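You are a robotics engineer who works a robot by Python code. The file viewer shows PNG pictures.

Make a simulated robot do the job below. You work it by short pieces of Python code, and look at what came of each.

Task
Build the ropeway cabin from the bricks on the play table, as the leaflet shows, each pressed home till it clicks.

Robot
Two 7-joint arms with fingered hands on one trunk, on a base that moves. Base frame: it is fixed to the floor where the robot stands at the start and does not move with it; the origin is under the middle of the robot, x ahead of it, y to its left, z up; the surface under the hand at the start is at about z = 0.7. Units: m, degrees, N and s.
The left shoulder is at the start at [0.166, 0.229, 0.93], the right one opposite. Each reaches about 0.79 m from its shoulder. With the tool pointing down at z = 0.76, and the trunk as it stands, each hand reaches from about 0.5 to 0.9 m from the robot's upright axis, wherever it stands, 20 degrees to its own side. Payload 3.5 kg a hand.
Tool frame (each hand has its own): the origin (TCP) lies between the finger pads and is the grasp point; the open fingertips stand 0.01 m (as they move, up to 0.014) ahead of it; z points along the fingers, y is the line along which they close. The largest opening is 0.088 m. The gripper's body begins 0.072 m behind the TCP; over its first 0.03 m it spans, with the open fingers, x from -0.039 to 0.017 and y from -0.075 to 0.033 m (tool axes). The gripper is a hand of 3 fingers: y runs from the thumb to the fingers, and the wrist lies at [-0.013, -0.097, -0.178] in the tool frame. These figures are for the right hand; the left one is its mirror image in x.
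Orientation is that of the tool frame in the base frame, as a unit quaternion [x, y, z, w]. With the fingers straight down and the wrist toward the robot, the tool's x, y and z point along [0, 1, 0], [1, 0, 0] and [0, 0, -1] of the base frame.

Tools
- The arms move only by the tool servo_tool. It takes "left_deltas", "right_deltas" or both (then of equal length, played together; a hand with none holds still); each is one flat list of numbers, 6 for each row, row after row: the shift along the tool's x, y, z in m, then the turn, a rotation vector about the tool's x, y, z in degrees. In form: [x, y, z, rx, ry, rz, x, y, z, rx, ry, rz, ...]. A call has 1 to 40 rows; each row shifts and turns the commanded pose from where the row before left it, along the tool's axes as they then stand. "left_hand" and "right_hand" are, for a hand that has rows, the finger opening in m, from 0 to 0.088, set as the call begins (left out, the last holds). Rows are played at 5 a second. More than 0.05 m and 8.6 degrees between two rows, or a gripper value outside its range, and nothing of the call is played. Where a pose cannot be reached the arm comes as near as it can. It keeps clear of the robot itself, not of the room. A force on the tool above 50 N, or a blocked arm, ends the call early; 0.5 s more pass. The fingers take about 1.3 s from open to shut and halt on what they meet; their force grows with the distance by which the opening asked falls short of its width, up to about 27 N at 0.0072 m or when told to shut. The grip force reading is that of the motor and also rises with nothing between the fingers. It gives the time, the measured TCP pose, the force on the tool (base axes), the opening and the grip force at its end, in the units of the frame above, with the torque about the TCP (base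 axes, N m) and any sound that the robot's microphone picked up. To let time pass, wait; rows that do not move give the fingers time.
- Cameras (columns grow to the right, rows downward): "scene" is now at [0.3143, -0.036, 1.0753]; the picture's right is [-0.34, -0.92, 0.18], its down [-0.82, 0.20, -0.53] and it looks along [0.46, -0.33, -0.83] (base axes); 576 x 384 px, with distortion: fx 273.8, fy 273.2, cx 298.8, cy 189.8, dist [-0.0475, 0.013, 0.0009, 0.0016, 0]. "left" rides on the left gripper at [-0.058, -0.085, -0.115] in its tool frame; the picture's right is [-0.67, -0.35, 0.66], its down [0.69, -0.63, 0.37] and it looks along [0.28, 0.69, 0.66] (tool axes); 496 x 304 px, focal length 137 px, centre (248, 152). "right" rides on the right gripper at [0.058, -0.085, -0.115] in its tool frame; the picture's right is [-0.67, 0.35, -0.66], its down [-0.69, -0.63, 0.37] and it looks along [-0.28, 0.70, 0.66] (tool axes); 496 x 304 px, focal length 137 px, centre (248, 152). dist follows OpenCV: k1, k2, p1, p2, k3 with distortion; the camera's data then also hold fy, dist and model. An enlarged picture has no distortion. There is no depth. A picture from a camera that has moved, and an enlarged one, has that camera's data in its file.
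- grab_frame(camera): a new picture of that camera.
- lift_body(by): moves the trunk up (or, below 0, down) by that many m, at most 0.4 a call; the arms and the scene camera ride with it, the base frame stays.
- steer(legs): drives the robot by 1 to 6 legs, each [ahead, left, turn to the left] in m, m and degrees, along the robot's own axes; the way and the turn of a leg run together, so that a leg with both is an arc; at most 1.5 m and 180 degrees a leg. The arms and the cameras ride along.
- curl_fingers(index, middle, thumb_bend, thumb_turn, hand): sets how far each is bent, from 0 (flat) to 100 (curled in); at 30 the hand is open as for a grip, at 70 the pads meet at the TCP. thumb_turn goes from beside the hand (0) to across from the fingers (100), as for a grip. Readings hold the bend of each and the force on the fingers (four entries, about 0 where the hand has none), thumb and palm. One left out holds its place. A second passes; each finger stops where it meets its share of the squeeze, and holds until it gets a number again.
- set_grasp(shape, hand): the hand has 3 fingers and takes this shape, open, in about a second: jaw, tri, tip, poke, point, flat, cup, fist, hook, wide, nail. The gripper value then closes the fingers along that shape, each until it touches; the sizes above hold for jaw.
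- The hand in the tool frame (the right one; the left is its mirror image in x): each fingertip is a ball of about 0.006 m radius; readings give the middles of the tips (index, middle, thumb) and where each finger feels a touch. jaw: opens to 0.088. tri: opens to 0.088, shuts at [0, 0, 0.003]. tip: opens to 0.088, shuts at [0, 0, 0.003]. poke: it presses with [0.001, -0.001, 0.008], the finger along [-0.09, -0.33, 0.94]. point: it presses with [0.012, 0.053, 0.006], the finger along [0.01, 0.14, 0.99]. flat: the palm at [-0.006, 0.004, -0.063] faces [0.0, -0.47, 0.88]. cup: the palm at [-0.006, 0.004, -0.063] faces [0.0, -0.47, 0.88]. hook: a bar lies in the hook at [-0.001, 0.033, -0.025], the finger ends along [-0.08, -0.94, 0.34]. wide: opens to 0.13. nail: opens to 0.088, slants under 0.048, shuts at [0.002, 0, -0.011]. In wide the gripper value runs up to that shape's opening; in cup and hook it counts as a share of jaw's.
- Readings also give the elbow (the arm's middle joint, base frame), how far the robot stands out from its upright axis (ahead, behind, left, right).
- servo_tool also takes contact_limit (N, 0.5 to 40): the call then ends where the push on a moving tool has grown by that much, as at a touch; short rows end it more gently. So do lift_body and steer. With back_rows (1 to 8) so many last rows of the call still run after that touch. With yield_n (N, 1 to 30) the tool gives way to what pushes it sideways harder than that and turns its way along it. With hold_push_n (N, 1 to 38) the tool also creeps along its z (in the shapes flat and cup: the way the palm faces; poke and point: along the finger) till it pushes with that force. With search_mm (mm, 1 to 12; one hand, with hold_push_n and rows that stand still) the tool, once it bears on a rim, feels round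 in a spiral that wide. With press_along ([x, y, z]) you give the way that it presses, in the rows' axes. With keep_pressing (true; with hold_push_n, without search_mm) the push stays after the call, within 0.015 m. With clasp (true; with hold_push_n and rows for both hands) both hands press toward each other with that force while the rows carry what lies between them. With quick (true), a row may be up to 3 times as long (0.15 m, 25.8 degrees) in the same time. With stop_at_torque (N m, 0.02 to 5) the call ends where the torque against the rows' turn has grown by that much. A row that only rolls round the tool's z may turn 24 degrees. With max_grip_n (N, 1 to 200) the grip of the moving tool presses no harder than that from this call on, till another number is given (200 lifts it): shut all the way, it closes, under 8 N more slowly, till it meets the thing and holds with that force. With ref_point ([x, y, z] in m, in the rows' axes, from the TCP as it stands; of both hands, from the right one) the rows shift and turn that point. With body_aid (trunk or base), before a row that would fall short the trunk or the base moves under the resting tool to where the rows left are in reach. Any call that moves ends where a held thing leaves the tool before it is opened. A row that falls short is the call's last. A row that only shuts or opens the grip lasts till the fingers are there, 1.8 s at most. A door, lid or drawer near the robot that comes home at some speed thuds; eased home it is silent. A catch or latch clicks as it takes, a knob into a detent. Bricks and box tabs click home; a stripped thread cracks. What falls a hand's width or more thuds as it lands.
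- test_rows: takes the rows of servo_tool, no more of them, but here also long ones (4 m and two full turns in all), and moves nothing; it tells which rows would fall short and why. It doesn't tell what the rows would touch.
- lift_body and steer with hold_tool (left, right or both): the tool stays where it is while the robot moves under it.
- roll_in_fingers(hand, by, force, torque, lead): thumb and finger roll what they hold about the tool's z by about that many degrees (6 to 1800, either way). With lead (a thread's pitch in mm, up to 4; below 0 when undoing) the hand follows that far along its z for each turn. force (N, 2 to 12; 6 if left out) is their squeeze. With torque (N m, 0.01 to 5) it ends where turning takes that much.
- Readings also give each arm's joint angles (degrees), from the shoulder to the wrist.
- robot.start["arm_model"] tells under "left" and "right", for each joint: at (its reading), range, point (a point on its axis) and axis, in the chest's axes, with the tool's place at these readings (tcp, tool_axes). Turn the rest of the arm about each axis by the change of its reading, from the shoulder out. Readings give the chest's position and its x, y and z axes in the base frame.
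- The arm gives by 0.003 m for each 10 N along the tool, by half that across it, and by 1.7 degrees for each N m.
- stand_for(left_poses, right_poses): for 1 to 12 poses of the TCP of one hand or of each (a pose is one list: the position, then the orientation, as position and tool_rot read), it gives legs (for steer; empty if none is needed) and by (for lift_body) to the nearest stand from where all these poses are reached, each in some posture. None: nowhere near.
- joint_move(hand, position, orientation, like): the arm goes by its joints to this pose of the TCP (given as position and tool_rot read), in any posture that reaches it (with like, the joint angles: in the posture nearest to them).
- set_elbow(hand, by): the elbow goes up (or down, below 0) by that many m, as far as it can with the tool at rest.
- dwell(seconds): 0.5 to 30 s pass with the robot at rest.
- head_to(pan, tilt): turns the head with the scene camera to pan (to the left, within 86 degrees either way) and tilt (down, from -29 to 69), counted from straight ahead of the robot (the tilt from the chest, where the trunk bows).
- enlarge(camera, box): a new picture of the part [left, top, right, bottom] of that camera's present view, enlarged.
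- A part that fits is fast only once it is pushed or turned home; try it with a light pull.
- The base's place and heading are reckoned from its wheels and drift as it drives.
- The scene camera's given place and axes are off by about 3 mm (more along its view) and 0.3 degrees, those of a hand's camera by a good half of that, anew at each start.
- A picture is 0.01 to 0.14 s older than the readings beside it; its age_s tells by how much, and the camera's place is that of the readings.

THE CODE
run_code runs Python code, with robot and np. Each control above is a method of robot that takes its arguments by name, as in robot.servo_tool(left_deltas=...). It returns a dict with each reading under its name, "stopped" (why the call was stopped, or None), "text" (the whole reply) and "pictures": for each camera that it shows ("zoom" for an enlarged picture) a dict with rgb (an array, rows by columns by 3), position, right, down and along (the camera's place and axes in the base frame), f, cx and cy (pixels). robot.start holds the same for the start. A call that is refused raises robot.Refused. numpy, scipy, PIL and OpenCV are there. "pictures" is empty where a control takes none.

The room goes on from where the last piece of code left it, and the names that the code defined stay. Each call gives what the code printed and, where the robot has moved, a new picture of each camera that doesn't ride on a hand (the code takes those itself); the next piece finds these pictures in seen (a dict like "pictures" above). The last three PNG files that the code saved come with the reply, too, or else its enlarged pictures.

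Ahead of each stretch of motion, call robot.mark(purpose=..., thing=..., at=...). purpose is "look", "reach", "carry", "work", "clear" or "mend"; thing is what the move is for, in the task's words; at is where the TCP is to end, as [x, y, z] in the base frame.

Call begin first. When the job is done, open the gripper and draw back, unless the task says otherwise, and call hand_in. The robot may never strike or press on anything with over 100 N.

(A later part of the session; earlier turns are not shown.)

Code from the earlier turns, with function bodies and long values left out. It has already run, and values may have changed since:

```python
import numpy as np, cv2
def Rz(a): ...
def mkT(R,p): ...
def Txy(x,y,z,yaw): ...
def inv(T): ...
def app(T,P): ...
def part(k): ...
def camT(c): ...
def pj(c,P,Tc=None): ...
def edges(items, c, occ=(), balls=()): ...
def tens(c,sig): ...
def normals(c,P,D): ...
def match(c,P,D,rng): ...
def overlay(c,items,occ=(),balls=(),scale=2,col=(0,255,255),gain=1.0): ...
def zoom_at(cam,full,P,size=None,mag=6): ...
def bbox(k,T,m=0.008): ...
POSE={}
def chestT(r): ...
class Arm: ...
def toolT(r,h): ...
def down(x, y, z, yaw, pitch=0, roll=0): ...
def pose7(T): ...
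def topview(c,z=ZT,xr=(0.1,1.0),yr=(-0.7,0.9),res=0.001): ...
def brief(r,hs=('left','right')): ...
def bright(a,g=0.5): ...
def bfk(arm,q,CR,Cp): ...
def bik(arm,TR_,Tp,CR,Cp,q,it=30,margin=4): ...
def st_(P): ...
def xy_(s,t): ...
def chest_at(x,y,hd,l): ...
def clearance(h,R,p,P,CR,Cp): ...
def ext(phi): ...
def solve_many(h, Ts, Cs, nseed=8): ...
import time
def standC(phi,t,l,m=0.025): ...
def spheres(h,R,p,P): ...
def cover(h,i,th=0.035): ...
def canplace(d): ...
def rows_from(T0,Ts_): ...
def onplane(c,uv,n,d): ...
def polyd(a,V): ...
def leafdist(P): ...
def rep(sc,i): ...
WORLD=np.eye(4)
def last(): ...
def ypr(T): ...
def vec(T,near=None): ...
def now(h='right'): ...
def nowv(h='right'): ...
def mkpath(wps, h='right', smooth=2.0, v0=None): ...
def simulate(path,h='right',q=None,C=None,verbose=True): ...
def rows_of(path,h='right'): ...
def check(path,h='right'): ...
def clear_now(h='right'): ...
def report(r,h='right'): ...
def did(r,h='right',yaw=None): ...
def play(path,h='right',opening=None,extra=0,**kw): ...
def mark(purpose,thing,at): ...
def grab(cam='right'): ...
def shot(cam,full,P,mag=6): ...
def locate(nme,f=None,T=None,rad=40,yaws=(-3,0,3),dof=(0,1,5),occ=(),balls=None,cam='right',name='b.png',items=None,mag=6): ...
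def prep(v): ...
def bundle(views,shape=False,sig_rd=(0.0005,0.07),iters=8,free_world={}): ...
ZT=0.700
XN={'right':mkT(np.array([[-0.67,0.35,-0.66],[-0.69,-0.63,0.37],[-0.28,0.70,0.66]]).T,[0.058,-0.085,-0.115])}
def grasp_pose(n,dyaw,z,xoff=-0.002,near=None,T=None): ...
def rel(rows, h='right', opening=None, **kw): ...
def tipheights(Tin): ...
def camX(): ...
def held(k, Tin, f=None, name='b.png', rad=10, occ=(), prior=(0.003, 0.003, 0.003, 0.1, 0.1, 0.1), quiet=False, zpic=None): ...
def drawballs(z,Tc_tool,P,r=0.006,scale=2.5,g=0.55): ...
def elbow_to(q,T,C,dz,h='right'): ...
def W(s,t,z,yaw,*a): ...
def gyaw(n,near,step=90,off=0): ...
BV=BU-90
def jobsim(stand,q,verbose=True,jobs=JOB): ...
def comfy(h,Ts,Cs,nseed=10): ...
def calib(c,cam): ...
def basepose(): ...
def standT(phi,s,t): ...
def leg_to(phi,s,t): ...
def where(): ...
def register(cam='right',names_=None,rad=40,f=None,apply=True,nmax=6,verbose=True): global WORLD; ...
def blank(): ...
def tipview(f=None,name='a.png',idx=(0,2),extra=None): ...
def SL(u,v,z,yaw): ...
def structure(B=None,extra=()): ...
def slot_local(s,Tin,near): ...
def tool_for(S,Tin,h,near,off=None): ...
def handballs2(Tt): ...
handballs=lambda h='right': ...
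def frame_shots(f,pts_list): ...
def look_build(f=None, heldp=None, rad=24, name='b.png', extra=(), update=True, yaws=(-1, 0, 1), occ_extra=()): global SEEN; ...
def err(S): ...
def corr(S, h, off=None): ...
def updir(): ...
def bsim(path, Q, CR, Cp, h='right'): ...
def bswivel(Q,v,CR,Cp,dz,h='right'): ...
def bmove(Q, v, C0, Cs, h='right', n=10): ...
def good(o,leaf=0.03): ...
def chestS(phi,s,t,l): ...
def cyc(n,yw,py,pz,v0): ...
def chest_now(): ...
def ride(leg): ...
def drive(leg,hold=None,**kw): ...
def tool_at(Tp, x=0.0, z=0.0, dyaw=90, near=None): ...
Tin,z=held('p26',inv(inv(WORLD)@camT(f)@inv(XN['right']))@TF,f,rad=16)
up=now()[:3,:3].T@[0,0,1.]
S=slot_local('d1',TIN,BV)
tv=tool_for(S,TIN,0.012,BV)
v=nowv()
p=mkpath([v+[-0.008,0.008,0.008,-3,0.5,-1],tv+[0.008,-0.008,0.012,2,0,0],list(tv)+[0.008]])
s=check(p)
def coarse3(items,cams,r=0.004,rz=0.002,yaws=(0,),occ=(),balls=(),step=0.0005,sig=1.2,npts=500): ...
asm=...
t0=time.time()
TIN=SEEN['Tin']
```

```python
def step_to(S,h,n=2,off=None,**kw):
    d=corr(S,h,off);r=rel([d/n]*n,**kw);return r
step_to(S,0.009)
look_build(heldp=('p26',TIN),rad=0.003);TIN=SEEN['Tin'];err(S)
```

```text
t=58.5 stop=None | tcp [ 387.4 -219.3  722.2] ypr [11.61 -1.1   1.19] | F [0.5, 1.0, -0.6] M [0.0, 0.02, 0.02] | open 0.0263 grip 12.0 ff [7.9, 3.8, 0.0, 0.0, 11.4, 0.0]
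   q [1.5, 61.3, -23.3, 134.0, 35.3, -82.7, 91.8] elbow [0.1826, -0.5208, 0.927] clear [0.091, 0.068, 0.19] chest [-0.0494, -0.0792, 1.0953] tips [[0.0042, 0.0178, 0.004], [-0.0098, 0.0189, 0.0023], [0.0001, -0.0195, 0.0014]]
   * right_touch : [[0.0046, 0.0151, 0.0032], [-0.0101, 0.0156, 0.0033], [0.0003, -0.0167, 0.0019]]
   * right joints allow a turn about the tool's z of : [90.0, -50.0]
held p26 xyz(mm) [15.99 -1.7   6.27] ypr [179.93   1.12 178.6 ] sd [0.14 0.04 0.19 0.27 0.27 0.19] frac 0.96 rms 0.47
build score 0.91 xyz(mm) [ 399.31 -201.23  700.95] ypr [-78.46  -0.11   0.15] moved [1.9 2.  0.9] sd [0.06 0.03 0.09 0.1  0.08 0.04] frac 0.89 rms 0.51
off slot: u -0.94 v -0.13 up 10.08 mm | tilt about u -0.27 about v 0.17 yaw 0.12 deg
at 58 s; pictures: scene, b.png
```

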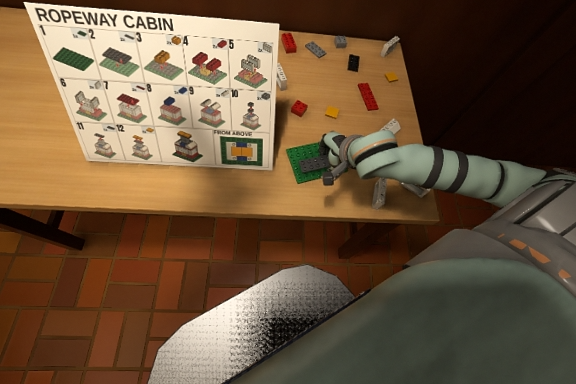

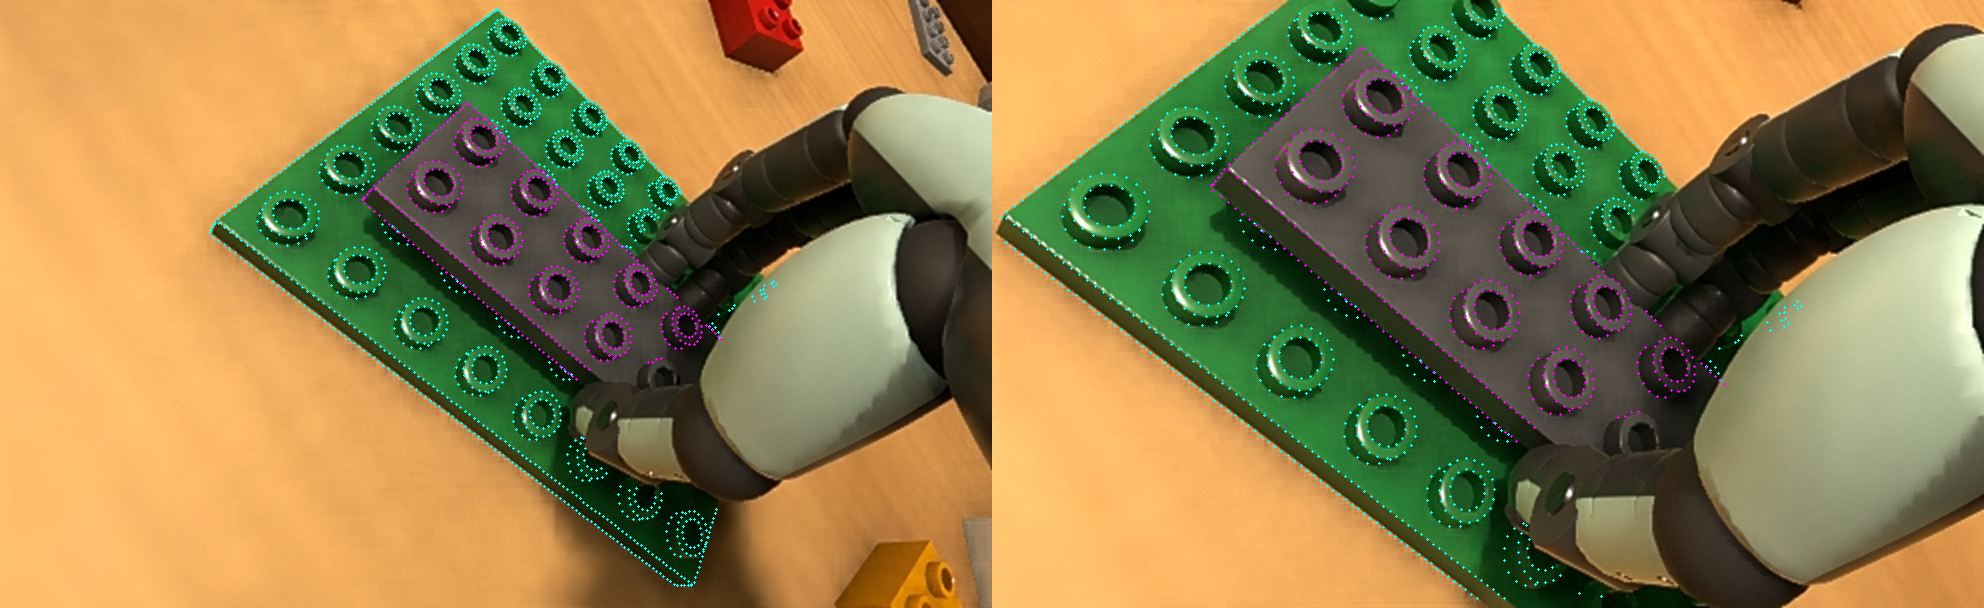

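```python
d=corr(S,0.008);dn=-updir()
rel([d]+[dn*1.0]*6,contact_limit=3)
look_build(heldp=('p26',TIN),rad=0.003);TIN=SEEN['Tin'];err(S)
```

```text
t=60.3 stop=None | tcp [ 389.2 -222.2  725.7] ypr [11.19 -1.28  0.61] | F [-0.1, 0.8, -0.1] M [0.0, 0.02, 0.0] | open 0.0260 grip 12.1 ff [8.0, 3.6, 0.0, 0.0, 11.5, 0.1]
   q [1.5, 61.3, -22.8, 134.6, 35.8, -84.4, 92.4] elbow [0.1826, -0.5208, 0.927] clear [0.094, 0.072, 0.189] chest [-0.0494, -0.0792, 1.0953] tips [[0.0042, 0.0178, 0.004], [-0.0098, 0.0189, 0.0023], [-0.0002, -0.022, 0.0021]]
   * right_touch : [[0.0037, 0.0148, 0.0043], [-0.0093, 0.0144, 0.0033], [0.0, -0.017, 0.0016]]
   * right joints allow a turn about the tool's z of : [90.0, -50.0]
held p26 xyz(mm) [15.98 -1.96  6.31] ypr [179.8    1.31 178.56] sd [0.14 0.04 0.18 0.27 0.27 0.19] frac 0.96 rms 0.45
build score 0.92 xyz(mm) [ 399.37 -202.75  700.72] ypr [-7.845e+01 -2.400e-01 -1.000e-02] moved [ 0.1 -1.5  0.7] sd [0.06 0.03 0.1  0.1  0.08 0.05] frac 0.88 rms 0.51
off slot: u 1.20 v 0.25 up 13.69 mm | tilt about u -0.04 about v -0.62 yaw -0.23 deg
at 60 s; pictures: scene, b.png
```

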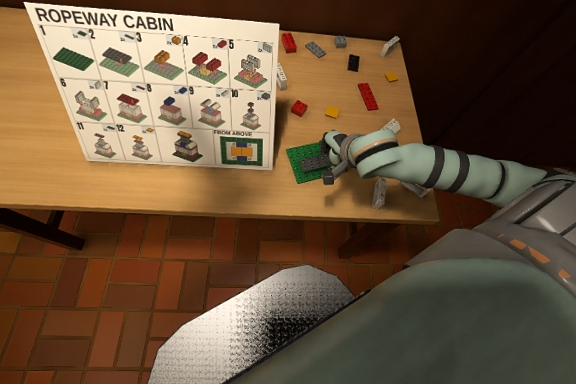

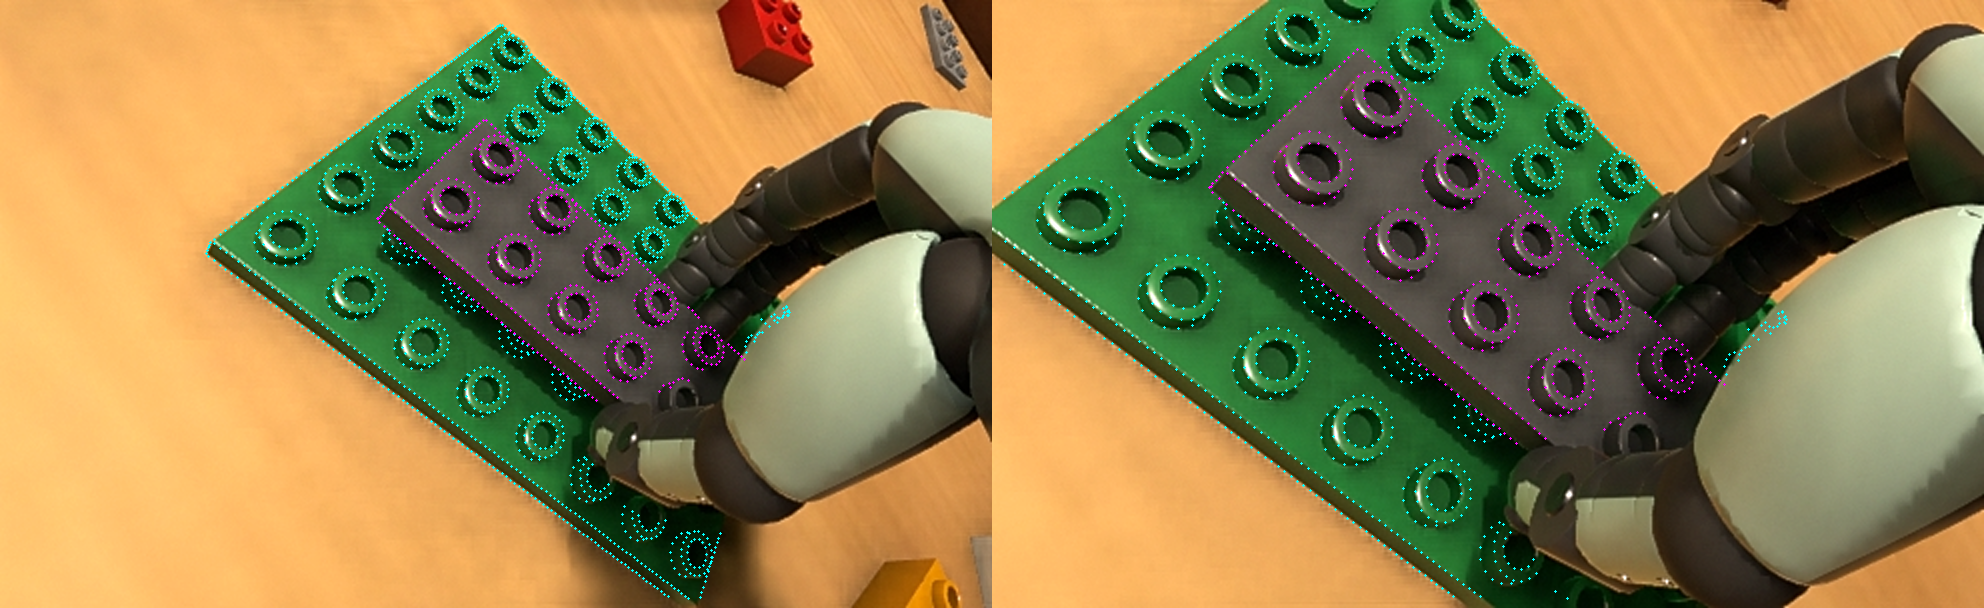

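```python
def dndir(): return -SEEN['Bt'][:3,2]
def bvec(u,v,w): return SEEN['Bt'][:3,:3]@np.array([u,v,w],float)
del updir
rel([bvec(-0.3,-0.1,-2.2),bvec(-0.2,-0.1,-2.2)])
look_build(heldp=('p26',TIN),rad=0.003);TIN=SEEN['Tin'];e=err(S)
```

```text
t=61.1 stop=None | tcp [ 388.  -219.6  721.1] ypr [11.19 -1.28  0.61] | F [-0.3, -0.1, 0.2] M [-0.05, -0.04, -0.03] | open 0.0260 grip 12.2 ff [7.9, 3.6, 0.0, 0.0, 11.5, 0.0]
   q [1.5, 60.5, -23.5, 134.0, 34.7, -84.1, 92.2] elbow [0.1798, -0.5189, 0.9276] clear [0.091, 0.067, 0.188] chest [-0.0495, -0.0793, 1.0953] tips [[0.0042, 0.0178, 0.004], [-0.0098, 0.0189, 0.0023], [-0.0002, -0.022, 0.0021]]
   * right_touch : [[0.0044, 0.0152, 0.0039], [-0.0106, 0.0145, 0.0022], [-0.0009, -0.0175, 0.0014]]
   * right joints allow a turn about the tool's z of : [90.0, -50.0]
held p26 xyz(mm) [15.94 -1.88  6.39] ypr [179.83   1.38 178.65] sd [0.14 0.04 0.18 0.27 0.27 0.19] frac 0.95 rms 0.45
build score 0.94 xyz(mm) [ 398.8  -202.5   700.15] ypr [-78.47  -0.21   0.1 ] moved [-0.6  0.3  0.1] sd [0.06 0.03 0.09 0.1  0.08 0.05] frac 0.89 rms 0.51
off slot: u -0.52 v -0.45 up 8.85 mm | tilt about u 0.00 about v -0.63 yaw -0.28 deg
at 61 s; pictures: scene, b.png
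```

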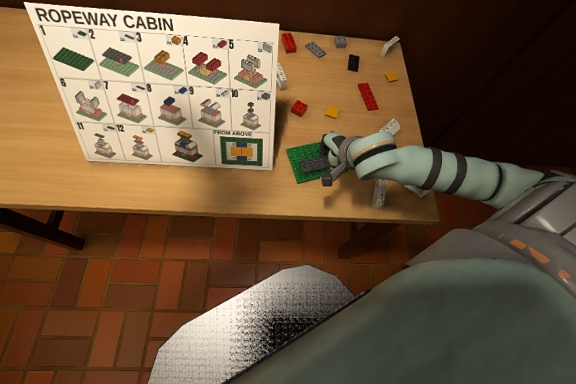

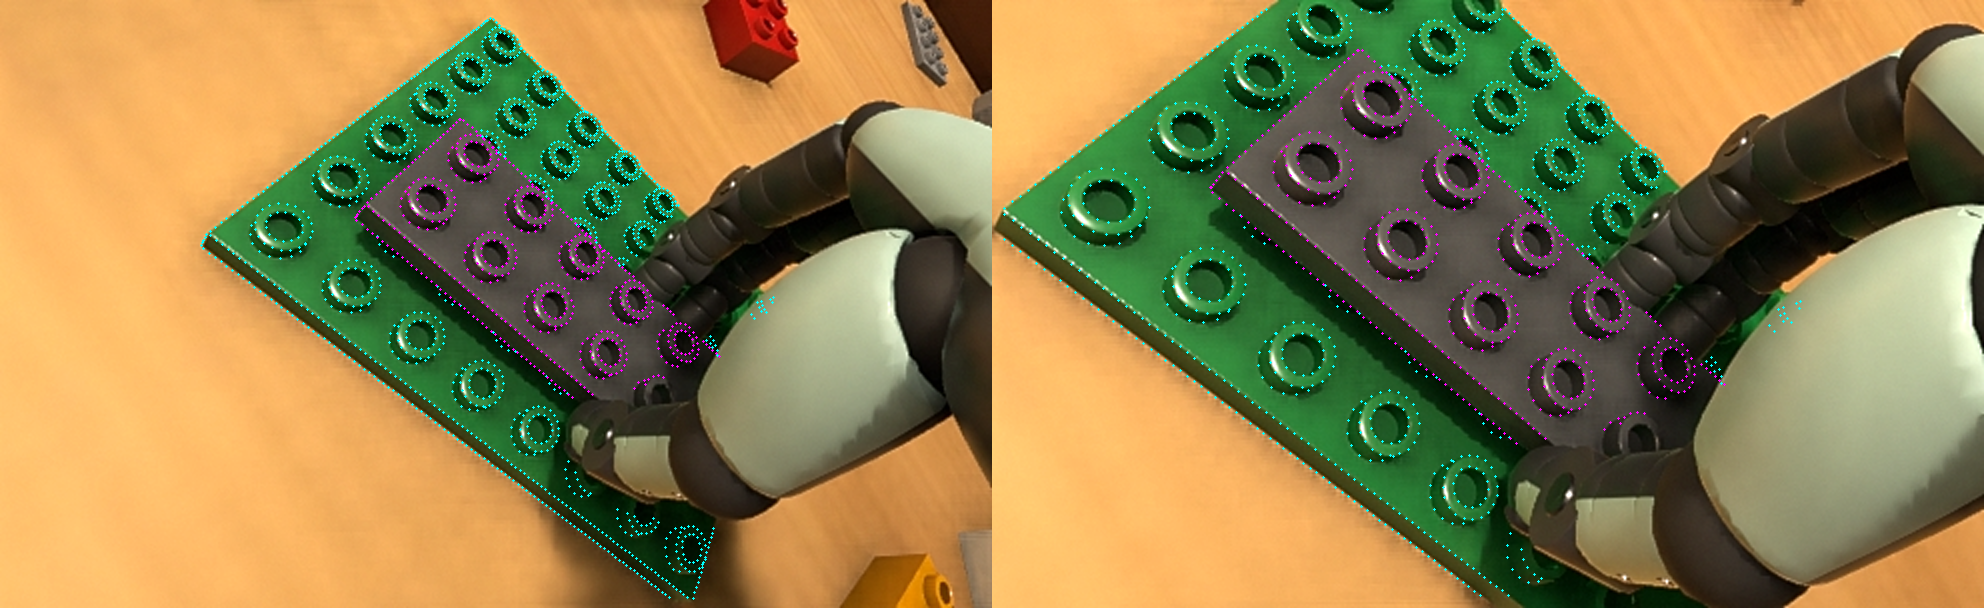

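```python
mark('carry','dark grey 2x6 plate',nowv()-[0,0,0.005,0,0,0])
d=corr(S,0.0075);d[3:]*=0.7
rel([d]+[dndir()*1.0]*6,contact_limit=4)
look_build(heldp=('p26',TIN),rad=0.003);TIN=SEEN['Tin'];e=err(S)
```

```text
t=62.2 stop=stopped in row 3 (right hand): the force on the tool changed by as much as was asked; the commanded pose now lies on the row's line, as far along as the tool got | tcp [ 387.7 -221.7  721.2] ypr [11.61 -1.49  1.07] | F [-0.3, 0.1, -0.8] M [0.01, -0.04, -0.01] | open 0.0262 grip 11.5 ff [7.8, 3.7, 0.0, 0.0, 11.5, 0.1]
   q [1.0, 61.2, -23.1, 133.8, 34.5, -82.1, 91.5] elbow [0.1813, -0.5203, 0.9306] clear [0.094, 0.067, 0.19] chest [-0.0493, -0.0793, 1.0953] tips [[0.0042, 0.0178, 0.004], [-0.0098, 0.0189, 0.0023], [-0.0002, -0.022, 0.0021]]
   * right_touch : [[0.0034, 0.015, 0.0044], [-0.0101, 0.0151, 0.0029], [0.0006, -0.0166, 0.0019]]
   * right joints allow a turn about the tool's z of : [90.0, -50.0]
   * stopped in row 3 (right hand) : the force on the tool changed by as much as was asked; the commanded pose now lies on the row's line, as far along as the tool got
held p26 xyz(mm) [15.94 -2.08  6.33] ypr [179.88   1.57 178.55] sd [0.14 0.04 0.18 0.27 0.27 0.19] frac 0.96 rms 0.45
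build score 0.93 xyz(mm) [ 399.19 -201.46  701.97] ypr [-78.34  -0.16   0.09] moved [0.4 1.  2. ] sd [0.06 0.03 0.09 0.1  0.08 0.05] frac 0.89 rms 0.5
off slot: u 0.97 v -0.45 up 8.66 mm | tilt about u -0.04 about v -0.34 yaw 0.16 deg
at 62 s; pictures: scene, b.png
```

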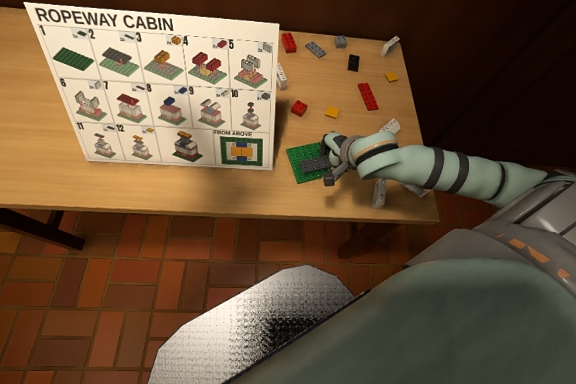

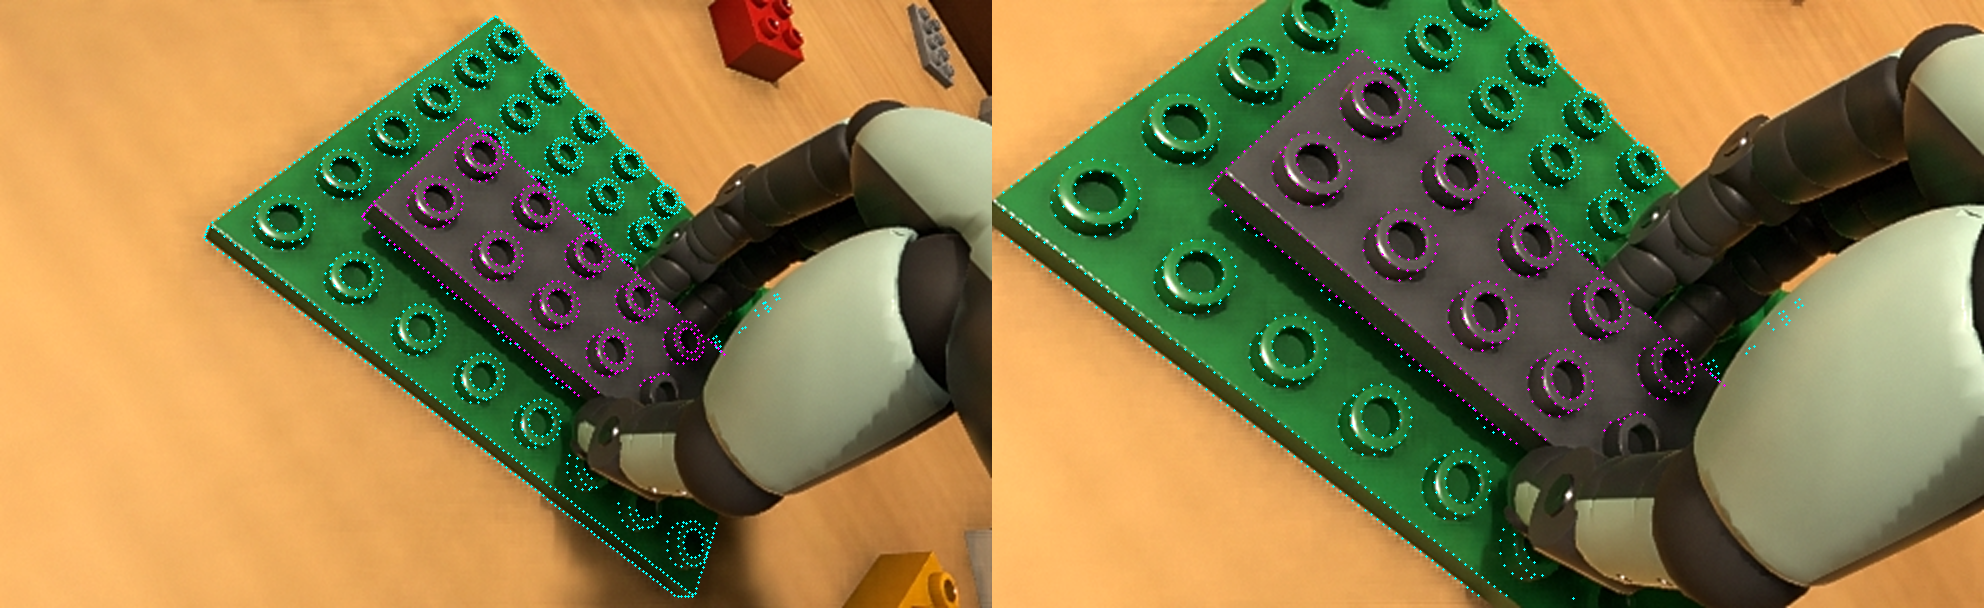

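```python
rel([bvec(-0.3,0.4,-0.6),(0,0,0),(0,0,0)],opening=0.0,max_grip_n=2.5)
look_build(heldp=('p26',TIN),rad=0.003);TIN=SEEN['Tin'];e=err(S)
```

```text
t=62.8 stop=None | tcp [ 389.  -222.1  720.4] ypr [11.61 -1.49  1.07] | F [0.8, 0.1, 3.0] M [-0.04, 0.08, -0.03] | open 0.0269 grip 2.9 ff [2.7, 1.2, 0.0, 0.0, 6.8, 0.0]
   q [1.2, 61.1, -23.2, 133.7, 34.6, -82.2, 91.5] elbow [0.1811, -0.5221, 0.9298] clear [0.094, 0.066, 0.19] chest [-0.0495, -0.0791, 1.0953] tips [[0.0045, 0.0181, 0.0027], [-0.0098, 0.0189, 0.0023], [0.0009, -0.0226, 0.0031]]
   * left_mean force : [-0.06, -0.22, 0.57]
   * right_mean force : [0.81, 0.08, 2.76]
   * right_touch : [[0.0045, 0.0148, 0.0032], [-0.0101, 0.0143, 0.003], [-0.0011, -0.0195, 0.0061]]
   * right joints allow a turn about the tool's z of : [90.0, -50.0]
held p26 xyz(mm) [16.21 -2.21  6.13] ypr [-179.87   -0.29  179.85] sd [0.14 0.04 0.18 0.27 0.28 0.18] frac 0.96 rms 0.47
build score 0.94 xyz(mm) [ 397.92 -202.04  700.87] ypr [-78.49  -0.18   0.08] moved [-1.3 -0.6  0.9] sd [0.06 0.03 0.09 0.1  0.08 0.05] frac 0.9 rms 0.52
off slot: u -0.03 v -0.20 up 9.09 mm | tilt about u 1.21 about v 1.55 yaw -0.04 deg
at 63 s; pictures: scene, b.png
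```

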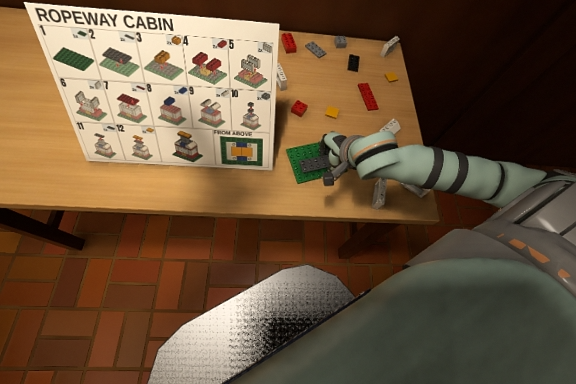

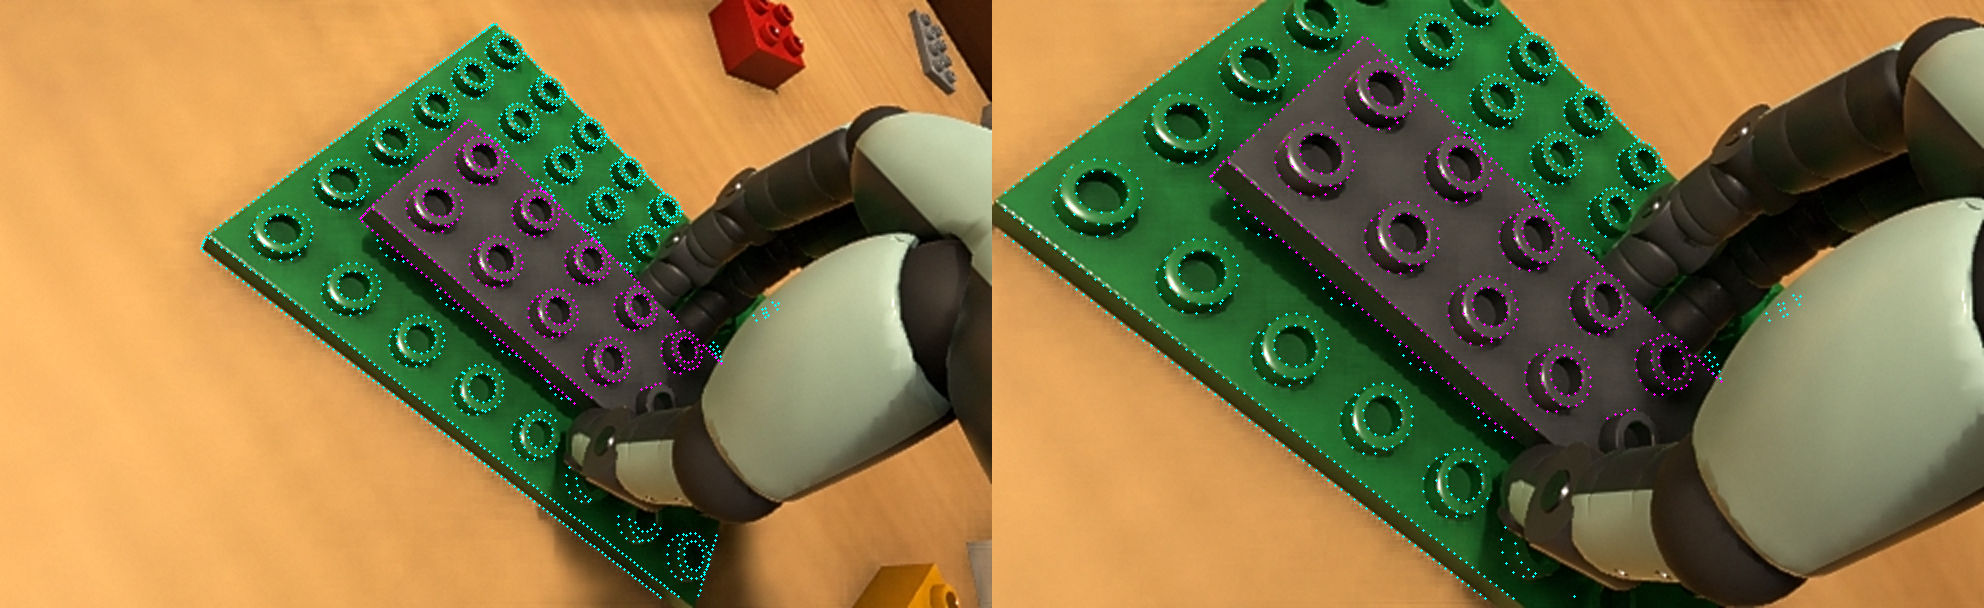

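```python
rel([bvec(-0.6,0.2,1.0)])
look_build(heldp=('p26',TIN),rad=0.003);TIN=SEEN['Tin'];e=err(S)
```

```text
t=63.5 stop=None | tcp [ 388.2 -220.5  720.5] ypr [11.61 -1.49  1.07] | F [-0.1, 0.3, 1.8] M [-0.03, 0.02, 0.01] | open 0.0269 grip 3.2 ff [2.2, 0.9, 0.1, 0.0, 5.1, 0.1]
   q [1.3, 61.0, -23.2, 133.8, 34.7, -82.4, 91.5] elbow [0.1794, -0.5207, 0.9297] clear [0.092, 0.066, 0.19] chest [-0.0493, -0.0792, 1.0952] tips [[0.0045, 0.0181, 0.0027], [-0.0098, 0.0189, 0.0023], [0.0009, -0.0226, 0.0031]]
   * right_touch : [[0.0042, 0.014, 0.0035], [-0.0099, 0.0139, 0.0033], [-0.0013, -0.0197, 0.0054]]
   * right joints allow a turn about the tool's z of : [90.0, -50.0]
held p26 xyz(mm) [16.35 -2.44  5.97] ypr [-179.67   -0.76 -179.69] sd [0.14 0.04 0.18 0.27 0.28 0.19] frac 0.96 rms 0.48
build score 0.96 xyz(mm) [ 397.86 -202.1   700.87] ypr [-78.5   -0.13   0.09] moved [-0.1 -0.1  0.9] sd [0.06 0.03 0.09 0.1  0.08 0.05] frac 0.89 rms 0.5
off slot: u -0.70 v -0.09 up 9.43 mm | tilt about u 1.65 about v 1.99 yaw -0.25 deg
at 63 s; pictures: scene, b.png
```

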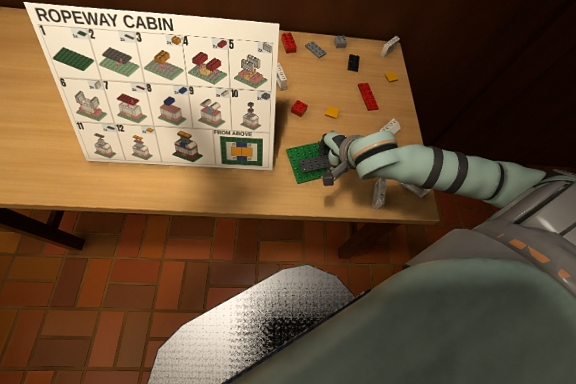

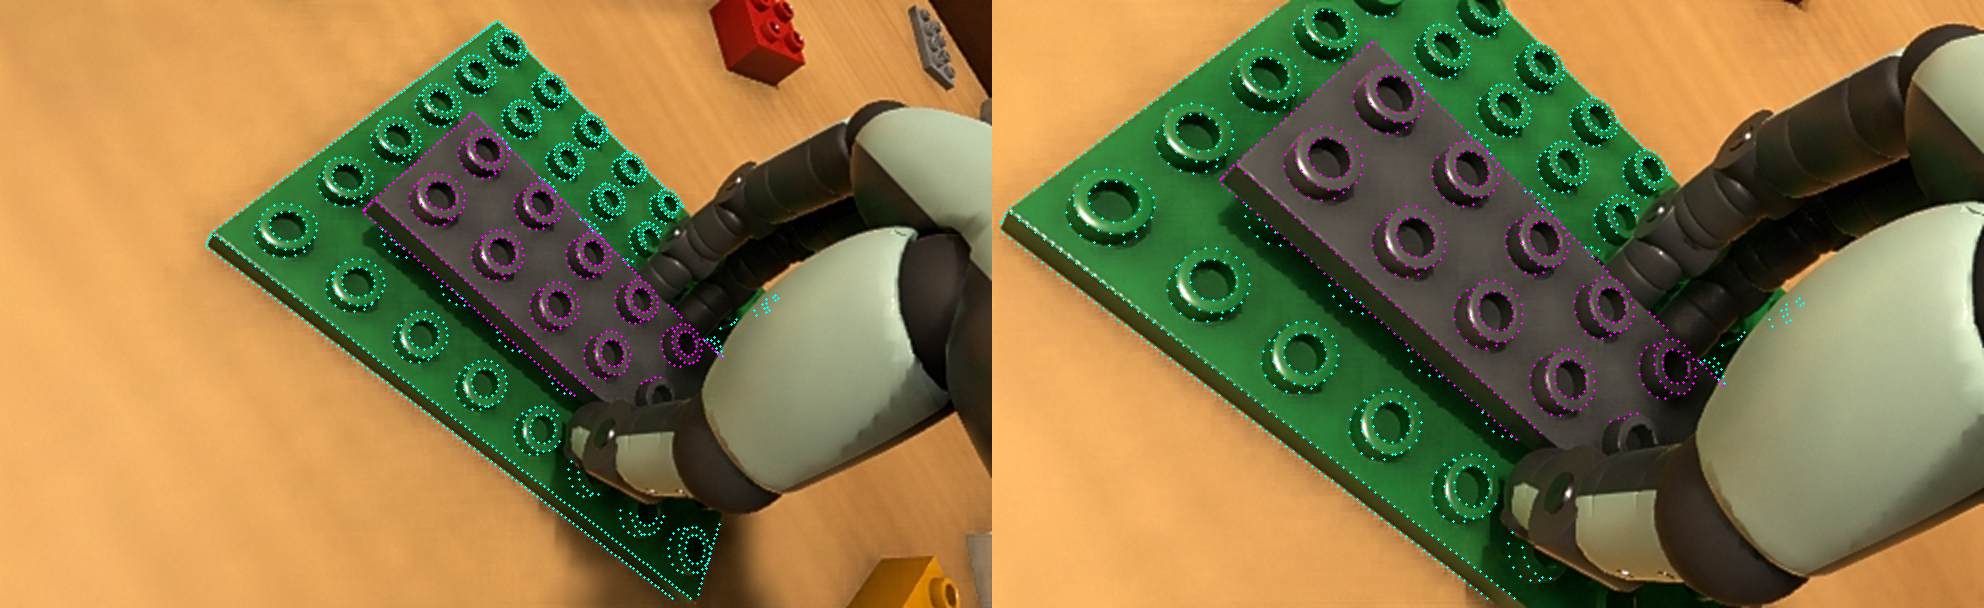

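```python
rel([bvec(0.1,0.1,1.3)])
look_build(heldp=('p26',TIN),rad=0.003);TIN=SEEN['Tin'];e=err(S)
def look_loose(k,S,h=0.004,rad=0.003,name='b.png',rz=0.003):
    # the part lies free near its slot: measure it and the build in one picture
    f=grab();Tw=inv(WORLD)@camT(f)@inv(XN['right']);b=handballs2(Tw)
    T=POSE['base']@Txy(0,0,h,0)@S;z=shot('right',f,bbox(k,T,0.006))
    M,sc=coarse3([(k,T)],[z],r=rad+0.002,rz=rz,yaws=(-2,-1,0,1,2),balls=b,occ=structure());
    return look_build(f,heldp=(k,inv(Tw)@M@T),rad=rad+0.001,name=name)
if abs(e[0])<0.8 and abs(e[1])<0.8 and last()['right_ft_force'][2]<1.3:
    mark('clear','dark grey 2x6 plate',nowv())
    rel([(0,0,0)]*3,opening=0.037)
    look_loose('p26',S);err(S)
```

```text
t=64.0 stop=None | tcp [ 389.5 -221.3  721.7] ypr [11.61 -1.49  1.07] | F [0.3, 0.0, -0.2] M [0.0, -0.03, 0.01] | open 0.0269 grip 2.6 ff [2.3, 0.7, 0.0, 0.1, 3.1, 0.0]
   q [1.3, 61.3, -23.0, 133.8, 35.0, -82.3, 91.5] elbow [0.181, -0.5196, 0.9327] clear [0.093, 0.068, 0.191] chest [-0.0493, -0.0793, 1.0953] tips [[0.0045, 0.0181, 0.0027], [-0.0098, 0.0189, 0.0023], [0.0009, -0.0226, 0.0031]]
   * right_touch : [[0.0056, 0.014, 0.0034], [-0.0088, 0.0138, 0.0024], [0.0003, -0.0185, 0.0031]]
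   * right joints allow a turn about the tool's z of : [90.0, -50.0]
held p26 xyz(mm) [16.45 -2.32  6.03] ypr [-179.41   -0.71 -179.67] sd [0.14 0.04 0.18 0.27 0.28 0.19] frac 0.97 rms 0.44
build score 0.89 xyz(mm) [ 399.78 -203.4   700.88] ypr [-78.49  -0.29   0.15] moved [ 1.9 -1.3  0.9] sd [0.06 0.03 0.09 0.1  0.08 0.05] frac 0.9 rms 0.51
off slot: u 0.24 v 0.66 up 10.38 mm | tilt about u 1.69 about v 1.96 yaw -0.52 deg
t=65.6 stop=None | tcp [ 389.5 -221.1  721.9] ypr [11.61 -1.49  1.07] | F [-0.2, 0.3, -0.5] M [-0.02, -0.01, 0.0] | open 0.0353 grip 0.1 ff [0.1, 0.1, 0.1, 0.0, 0.0, 0.0]
   q [1.3, 61.3, -23.0, 133.8, 35.0, -82.3, 91.5] elbow [0.181, -0.5196, 0.9327] clear [0.093, 0.068, 0.191] chest [-0.0494, -0.0792, 1.0953] tips [[0.0049, 0.0238, 0.0034], [-0.0098, 0.0253, 0.0028], [0.0001, -0.0244, 0.0029]]
   * left_mean force : [-0.1, -0.02, -0.06]
   * right_mean force : [0.05, 0.1, -0.07]
   * right joints allow a turn about the tool's z of : [90.0, -50.0]
held p26 xyz(mm) [16.38 -3.27 12.83] ypr [-179.88    1.15  178.49] sd [0.14 0.04 0.19 0.27 0.28 0.18] frac 0.96 rms 0.51
build score 0.93 xyz(mm) [ 399.78 -203.41  700.93] ypr [-78.5   -0.27   0.17] moved [ 0.  -0.   0.9] sd [0.06 0.03 0.09 0.09 0.08 0.04] frac 0.88 rms 0.52
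off slot: u 0.06 v -0.05 up 3.82 mm | tilt about u -0.10 about v 0.07 yaw -0.07 deg
at 66 s; pictures: scene, b.png
```

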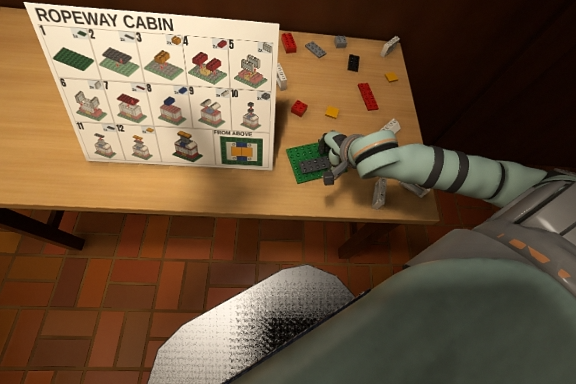

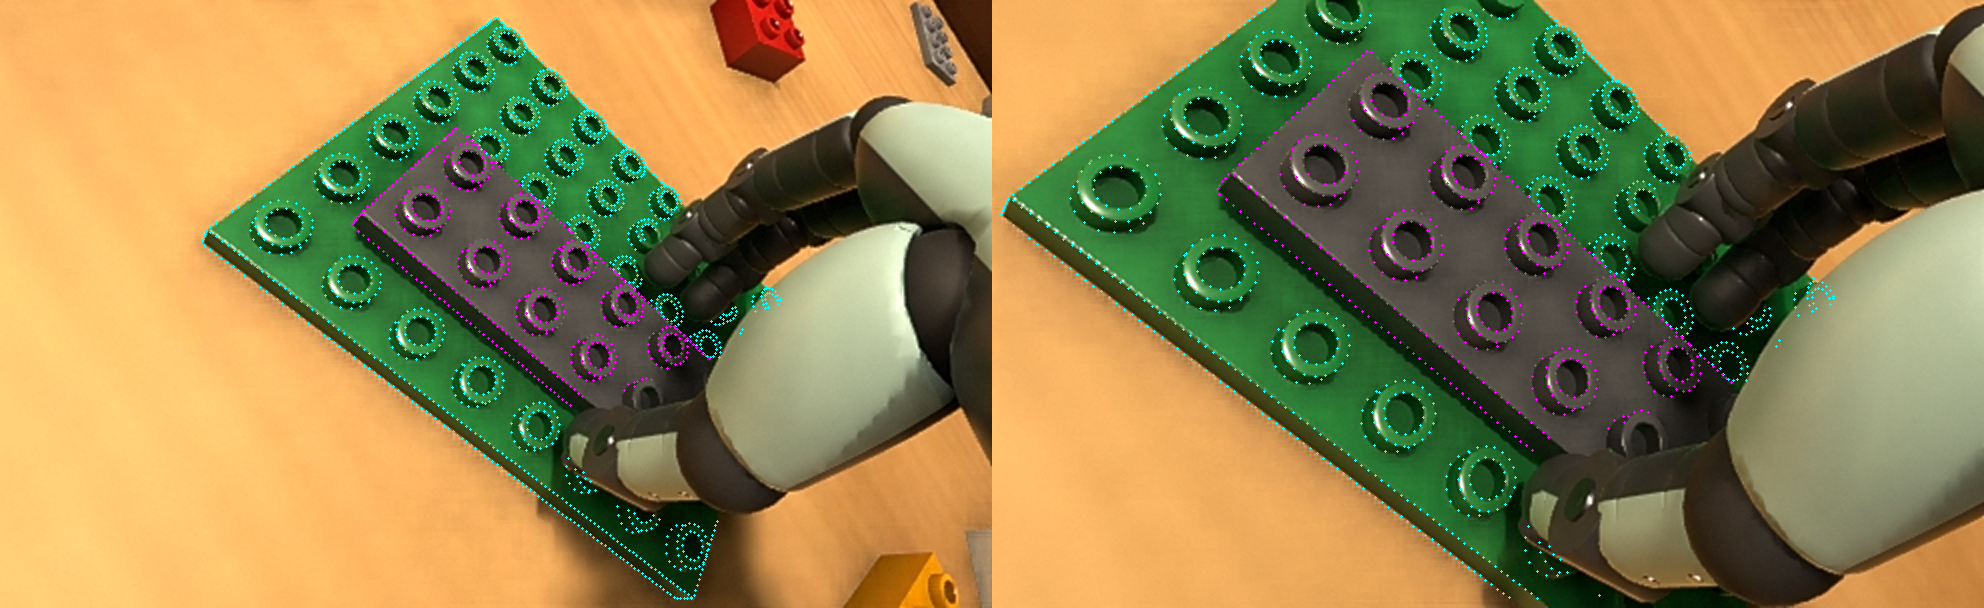

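```python
Tl=SEEN['Tin']
mark('work','dark grey 2x6 plate',POSE['base'][:3,3]+[-0.016,-0.003,0.026])
rel([bvec(0,0,6),bvec(-2,-1,7)])
rel([list(bvec(-6,-1,0))+[0.7,-0.5,0],list(bvec(-7.3,-1,-1))+[0.7,-0.5,0],(0,0,0)],opening=0.0,max_grip_n=200)
r=rel([dndir()*2]*10,contact_limit=16)
look_loose('p26',S);err(S)
```

```text
t=66.4 stop=None | tcp [ 387.8 -220.5  735.3] ypr [11.61 -1.49  1.07] | F [0.0, 0.2, 0.3] M [0.01, 0.01, -0.03] | open 0.0353 grip 0.0 ff [0.0, 0.0, 0.0, 0.1, 0.1, 0.0]
   q [1.4, 61.9, -21.7, 136.0, 37.4, -84.9, 92.4] elbow [0.1834, -0.5211, 0.9333] clear [0.092, 0.081, 0.186] chest [-0.0494, -0.0792, 1.0953] tips [[0.0049, 0.0238, 0.0034], [-0.0098, 0.0253, 0.0028], [0.0001, -0.0244, 0.0029]]
   * right joints allow a turn about the tool's z of : [90.0, -50.0]
t=67.5 stop=None | tcp [ 382.1 -205.3  735.3] ypr [11.6  -0.09  0.07] | F [0.0, 0.4, 0.5] M [-0.02, 0.01, 0.01] | open 0.0055 grip 0.0 ff [0.0, 0.0, 0.1, 0.0, 0.0, 0.0]
   q [4.8, 59.0, -23.9, 136.1, 39.9, -91.4, 93.5] elbow [0.1896, -0.5105, 0.9181] clear [0.076, 0.081, 0.18] chest [-0.0494, -0.0792, 1.0953] tips [[0.0047, 0.0092, 0.0045], [-0.0101, 0.0102, 0.0037], [-0.0005, -0.0108, 0.003]]
   * right joints allow a turn about the tool's z of : [80.0, -60.0]
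t=70.0 stop=stopped in row 10 (right hand): the force on the tool changed by as much as was asked; the commanded pose now lies on the row's line, as far along as the tool got | tcp [ 385.6 -206.8  723.3] ypr [11.6  -0.43  0.2 ] | F [1.6, -0.1, 4.1] M [0.02, -0.01, 0.01] | open 0.0000 grip 5.0 ff [0.0, 0.0, 0.0, 0.0, 0.0, 0.0]
   q [4.3, 58.1, -24.7, 134.6, 37.2, -89.1, 92.5] elbow [0.1896, -0.5063, 0.916] clear [0.078, 0.069, 0.182] chest [-0.0498, -0.079, 1.0952] tips [[0.0057, -0.0007, 0.0019], [-0.0102, -0.0003, 0.0012], [-0.0016, 0.002, 0.0013]]
   * right joints allow a turn about the tool's z of : [90.0, -60.0]
   * stopped in row 10 (right hand) : the force on the tool changed by as much as was asked; the commanded pose now lies on the row's line, as far along as the tool got
held p26 xyz(mm) [ 3.06  0.49 15.87] ypr [-179.82    0.34  179.24] sd [0.17 0.05 0.27 0.29 0.36 0.17] frac 0.98 rms 0.52
build score 0.96 xyz(mm) [ 399.94 -200.41  699.78] ypr [-78.33  -0.16   0.1 ] moved [ 0.2  3.  -0.2] sd [0.06 0.03 0.08 0.1  0.09 0.05] frac 0.91 rms 0.5
off slot: u 0.10 v 0.10 up 2.98 mm | tilt about u -0.23 about v -0.13 yaw -0.17 deg
at 70 s; pictures: scene, b.png
```

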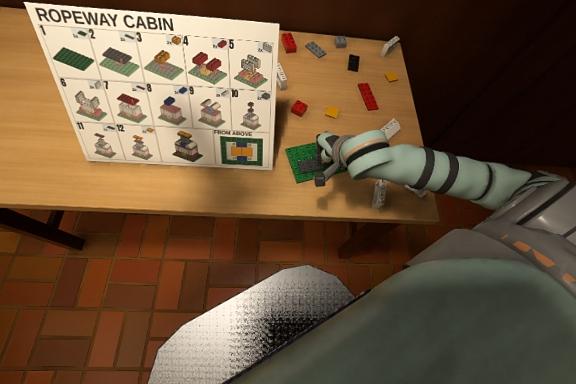

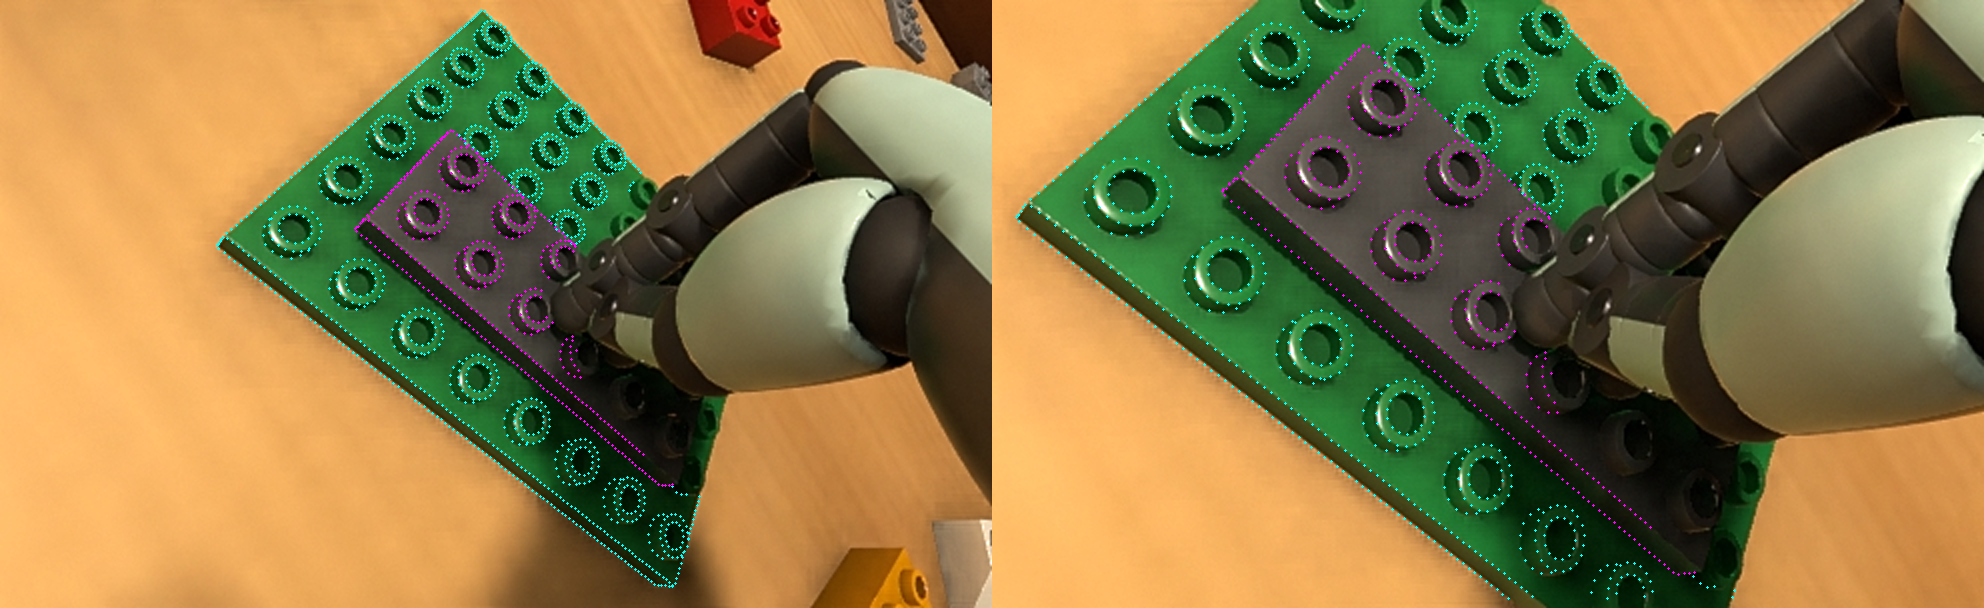

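```python
r=rel([(0,0,0)]*6,hold_push_n=32)
look_loose('p26',S,h=0.002);err(S)
```

```text
t=71.3 stop=None | tcp [ 384.6 -207.2  720.6] ypr [11.6  -0.75  0.17] | F [2.1, -4.1, 31.5] M [-0.05, -0.03, 0.01] | open 0.0000 grip 5.1 ff [0.0, 0.0, 0.1, 0.1, 0.0, 0.0]
   q [4.3, 57.8, -25.0, 133.4, 36.3, -87.8, 91.8] elbow [0.1897, -0.5082, 0.9144] clear [0.078, 0.067, 0.186] chest [-0.0529, -0.0793, 1.0943] tips [[0.0057, -0.0007, 0.0019], [-0.0087, -0.0002, 0.0015], [-0.0016, 0.002, 0.0013]]
   * left_mean force : [0.12, -0.05, 0.2]
   * right_mean force : [1.32, -3.35, 23.34]
   * right joints allow a turn about the tool's z of : [90.0, -60.0]
   * heard : click
held p26 xyz(mm) [ 3.4   0.46 15.6 ] ypr [-179.74    0.54  179.69] sd [0.19 0.05 0.28 0.32 0.34 0.18] frac 0.98 rms 0.47
build score 0.98 xyz(mm) [ 400.72 -200.44  700.55] ypr [-78.44  -0.15   0.09] moved [ 0.8 -0.   0.6] sd [0.06 0.03 0.08 0.1  0.08 0.05] frac 0.91 rms 0.49
off slot: u 0.16 v 0.30 up -0.31 mm | tilt about u 0.39 about v -0.32 yaw -0.23 deg
at 71 s; pictures: scene, b.png
```

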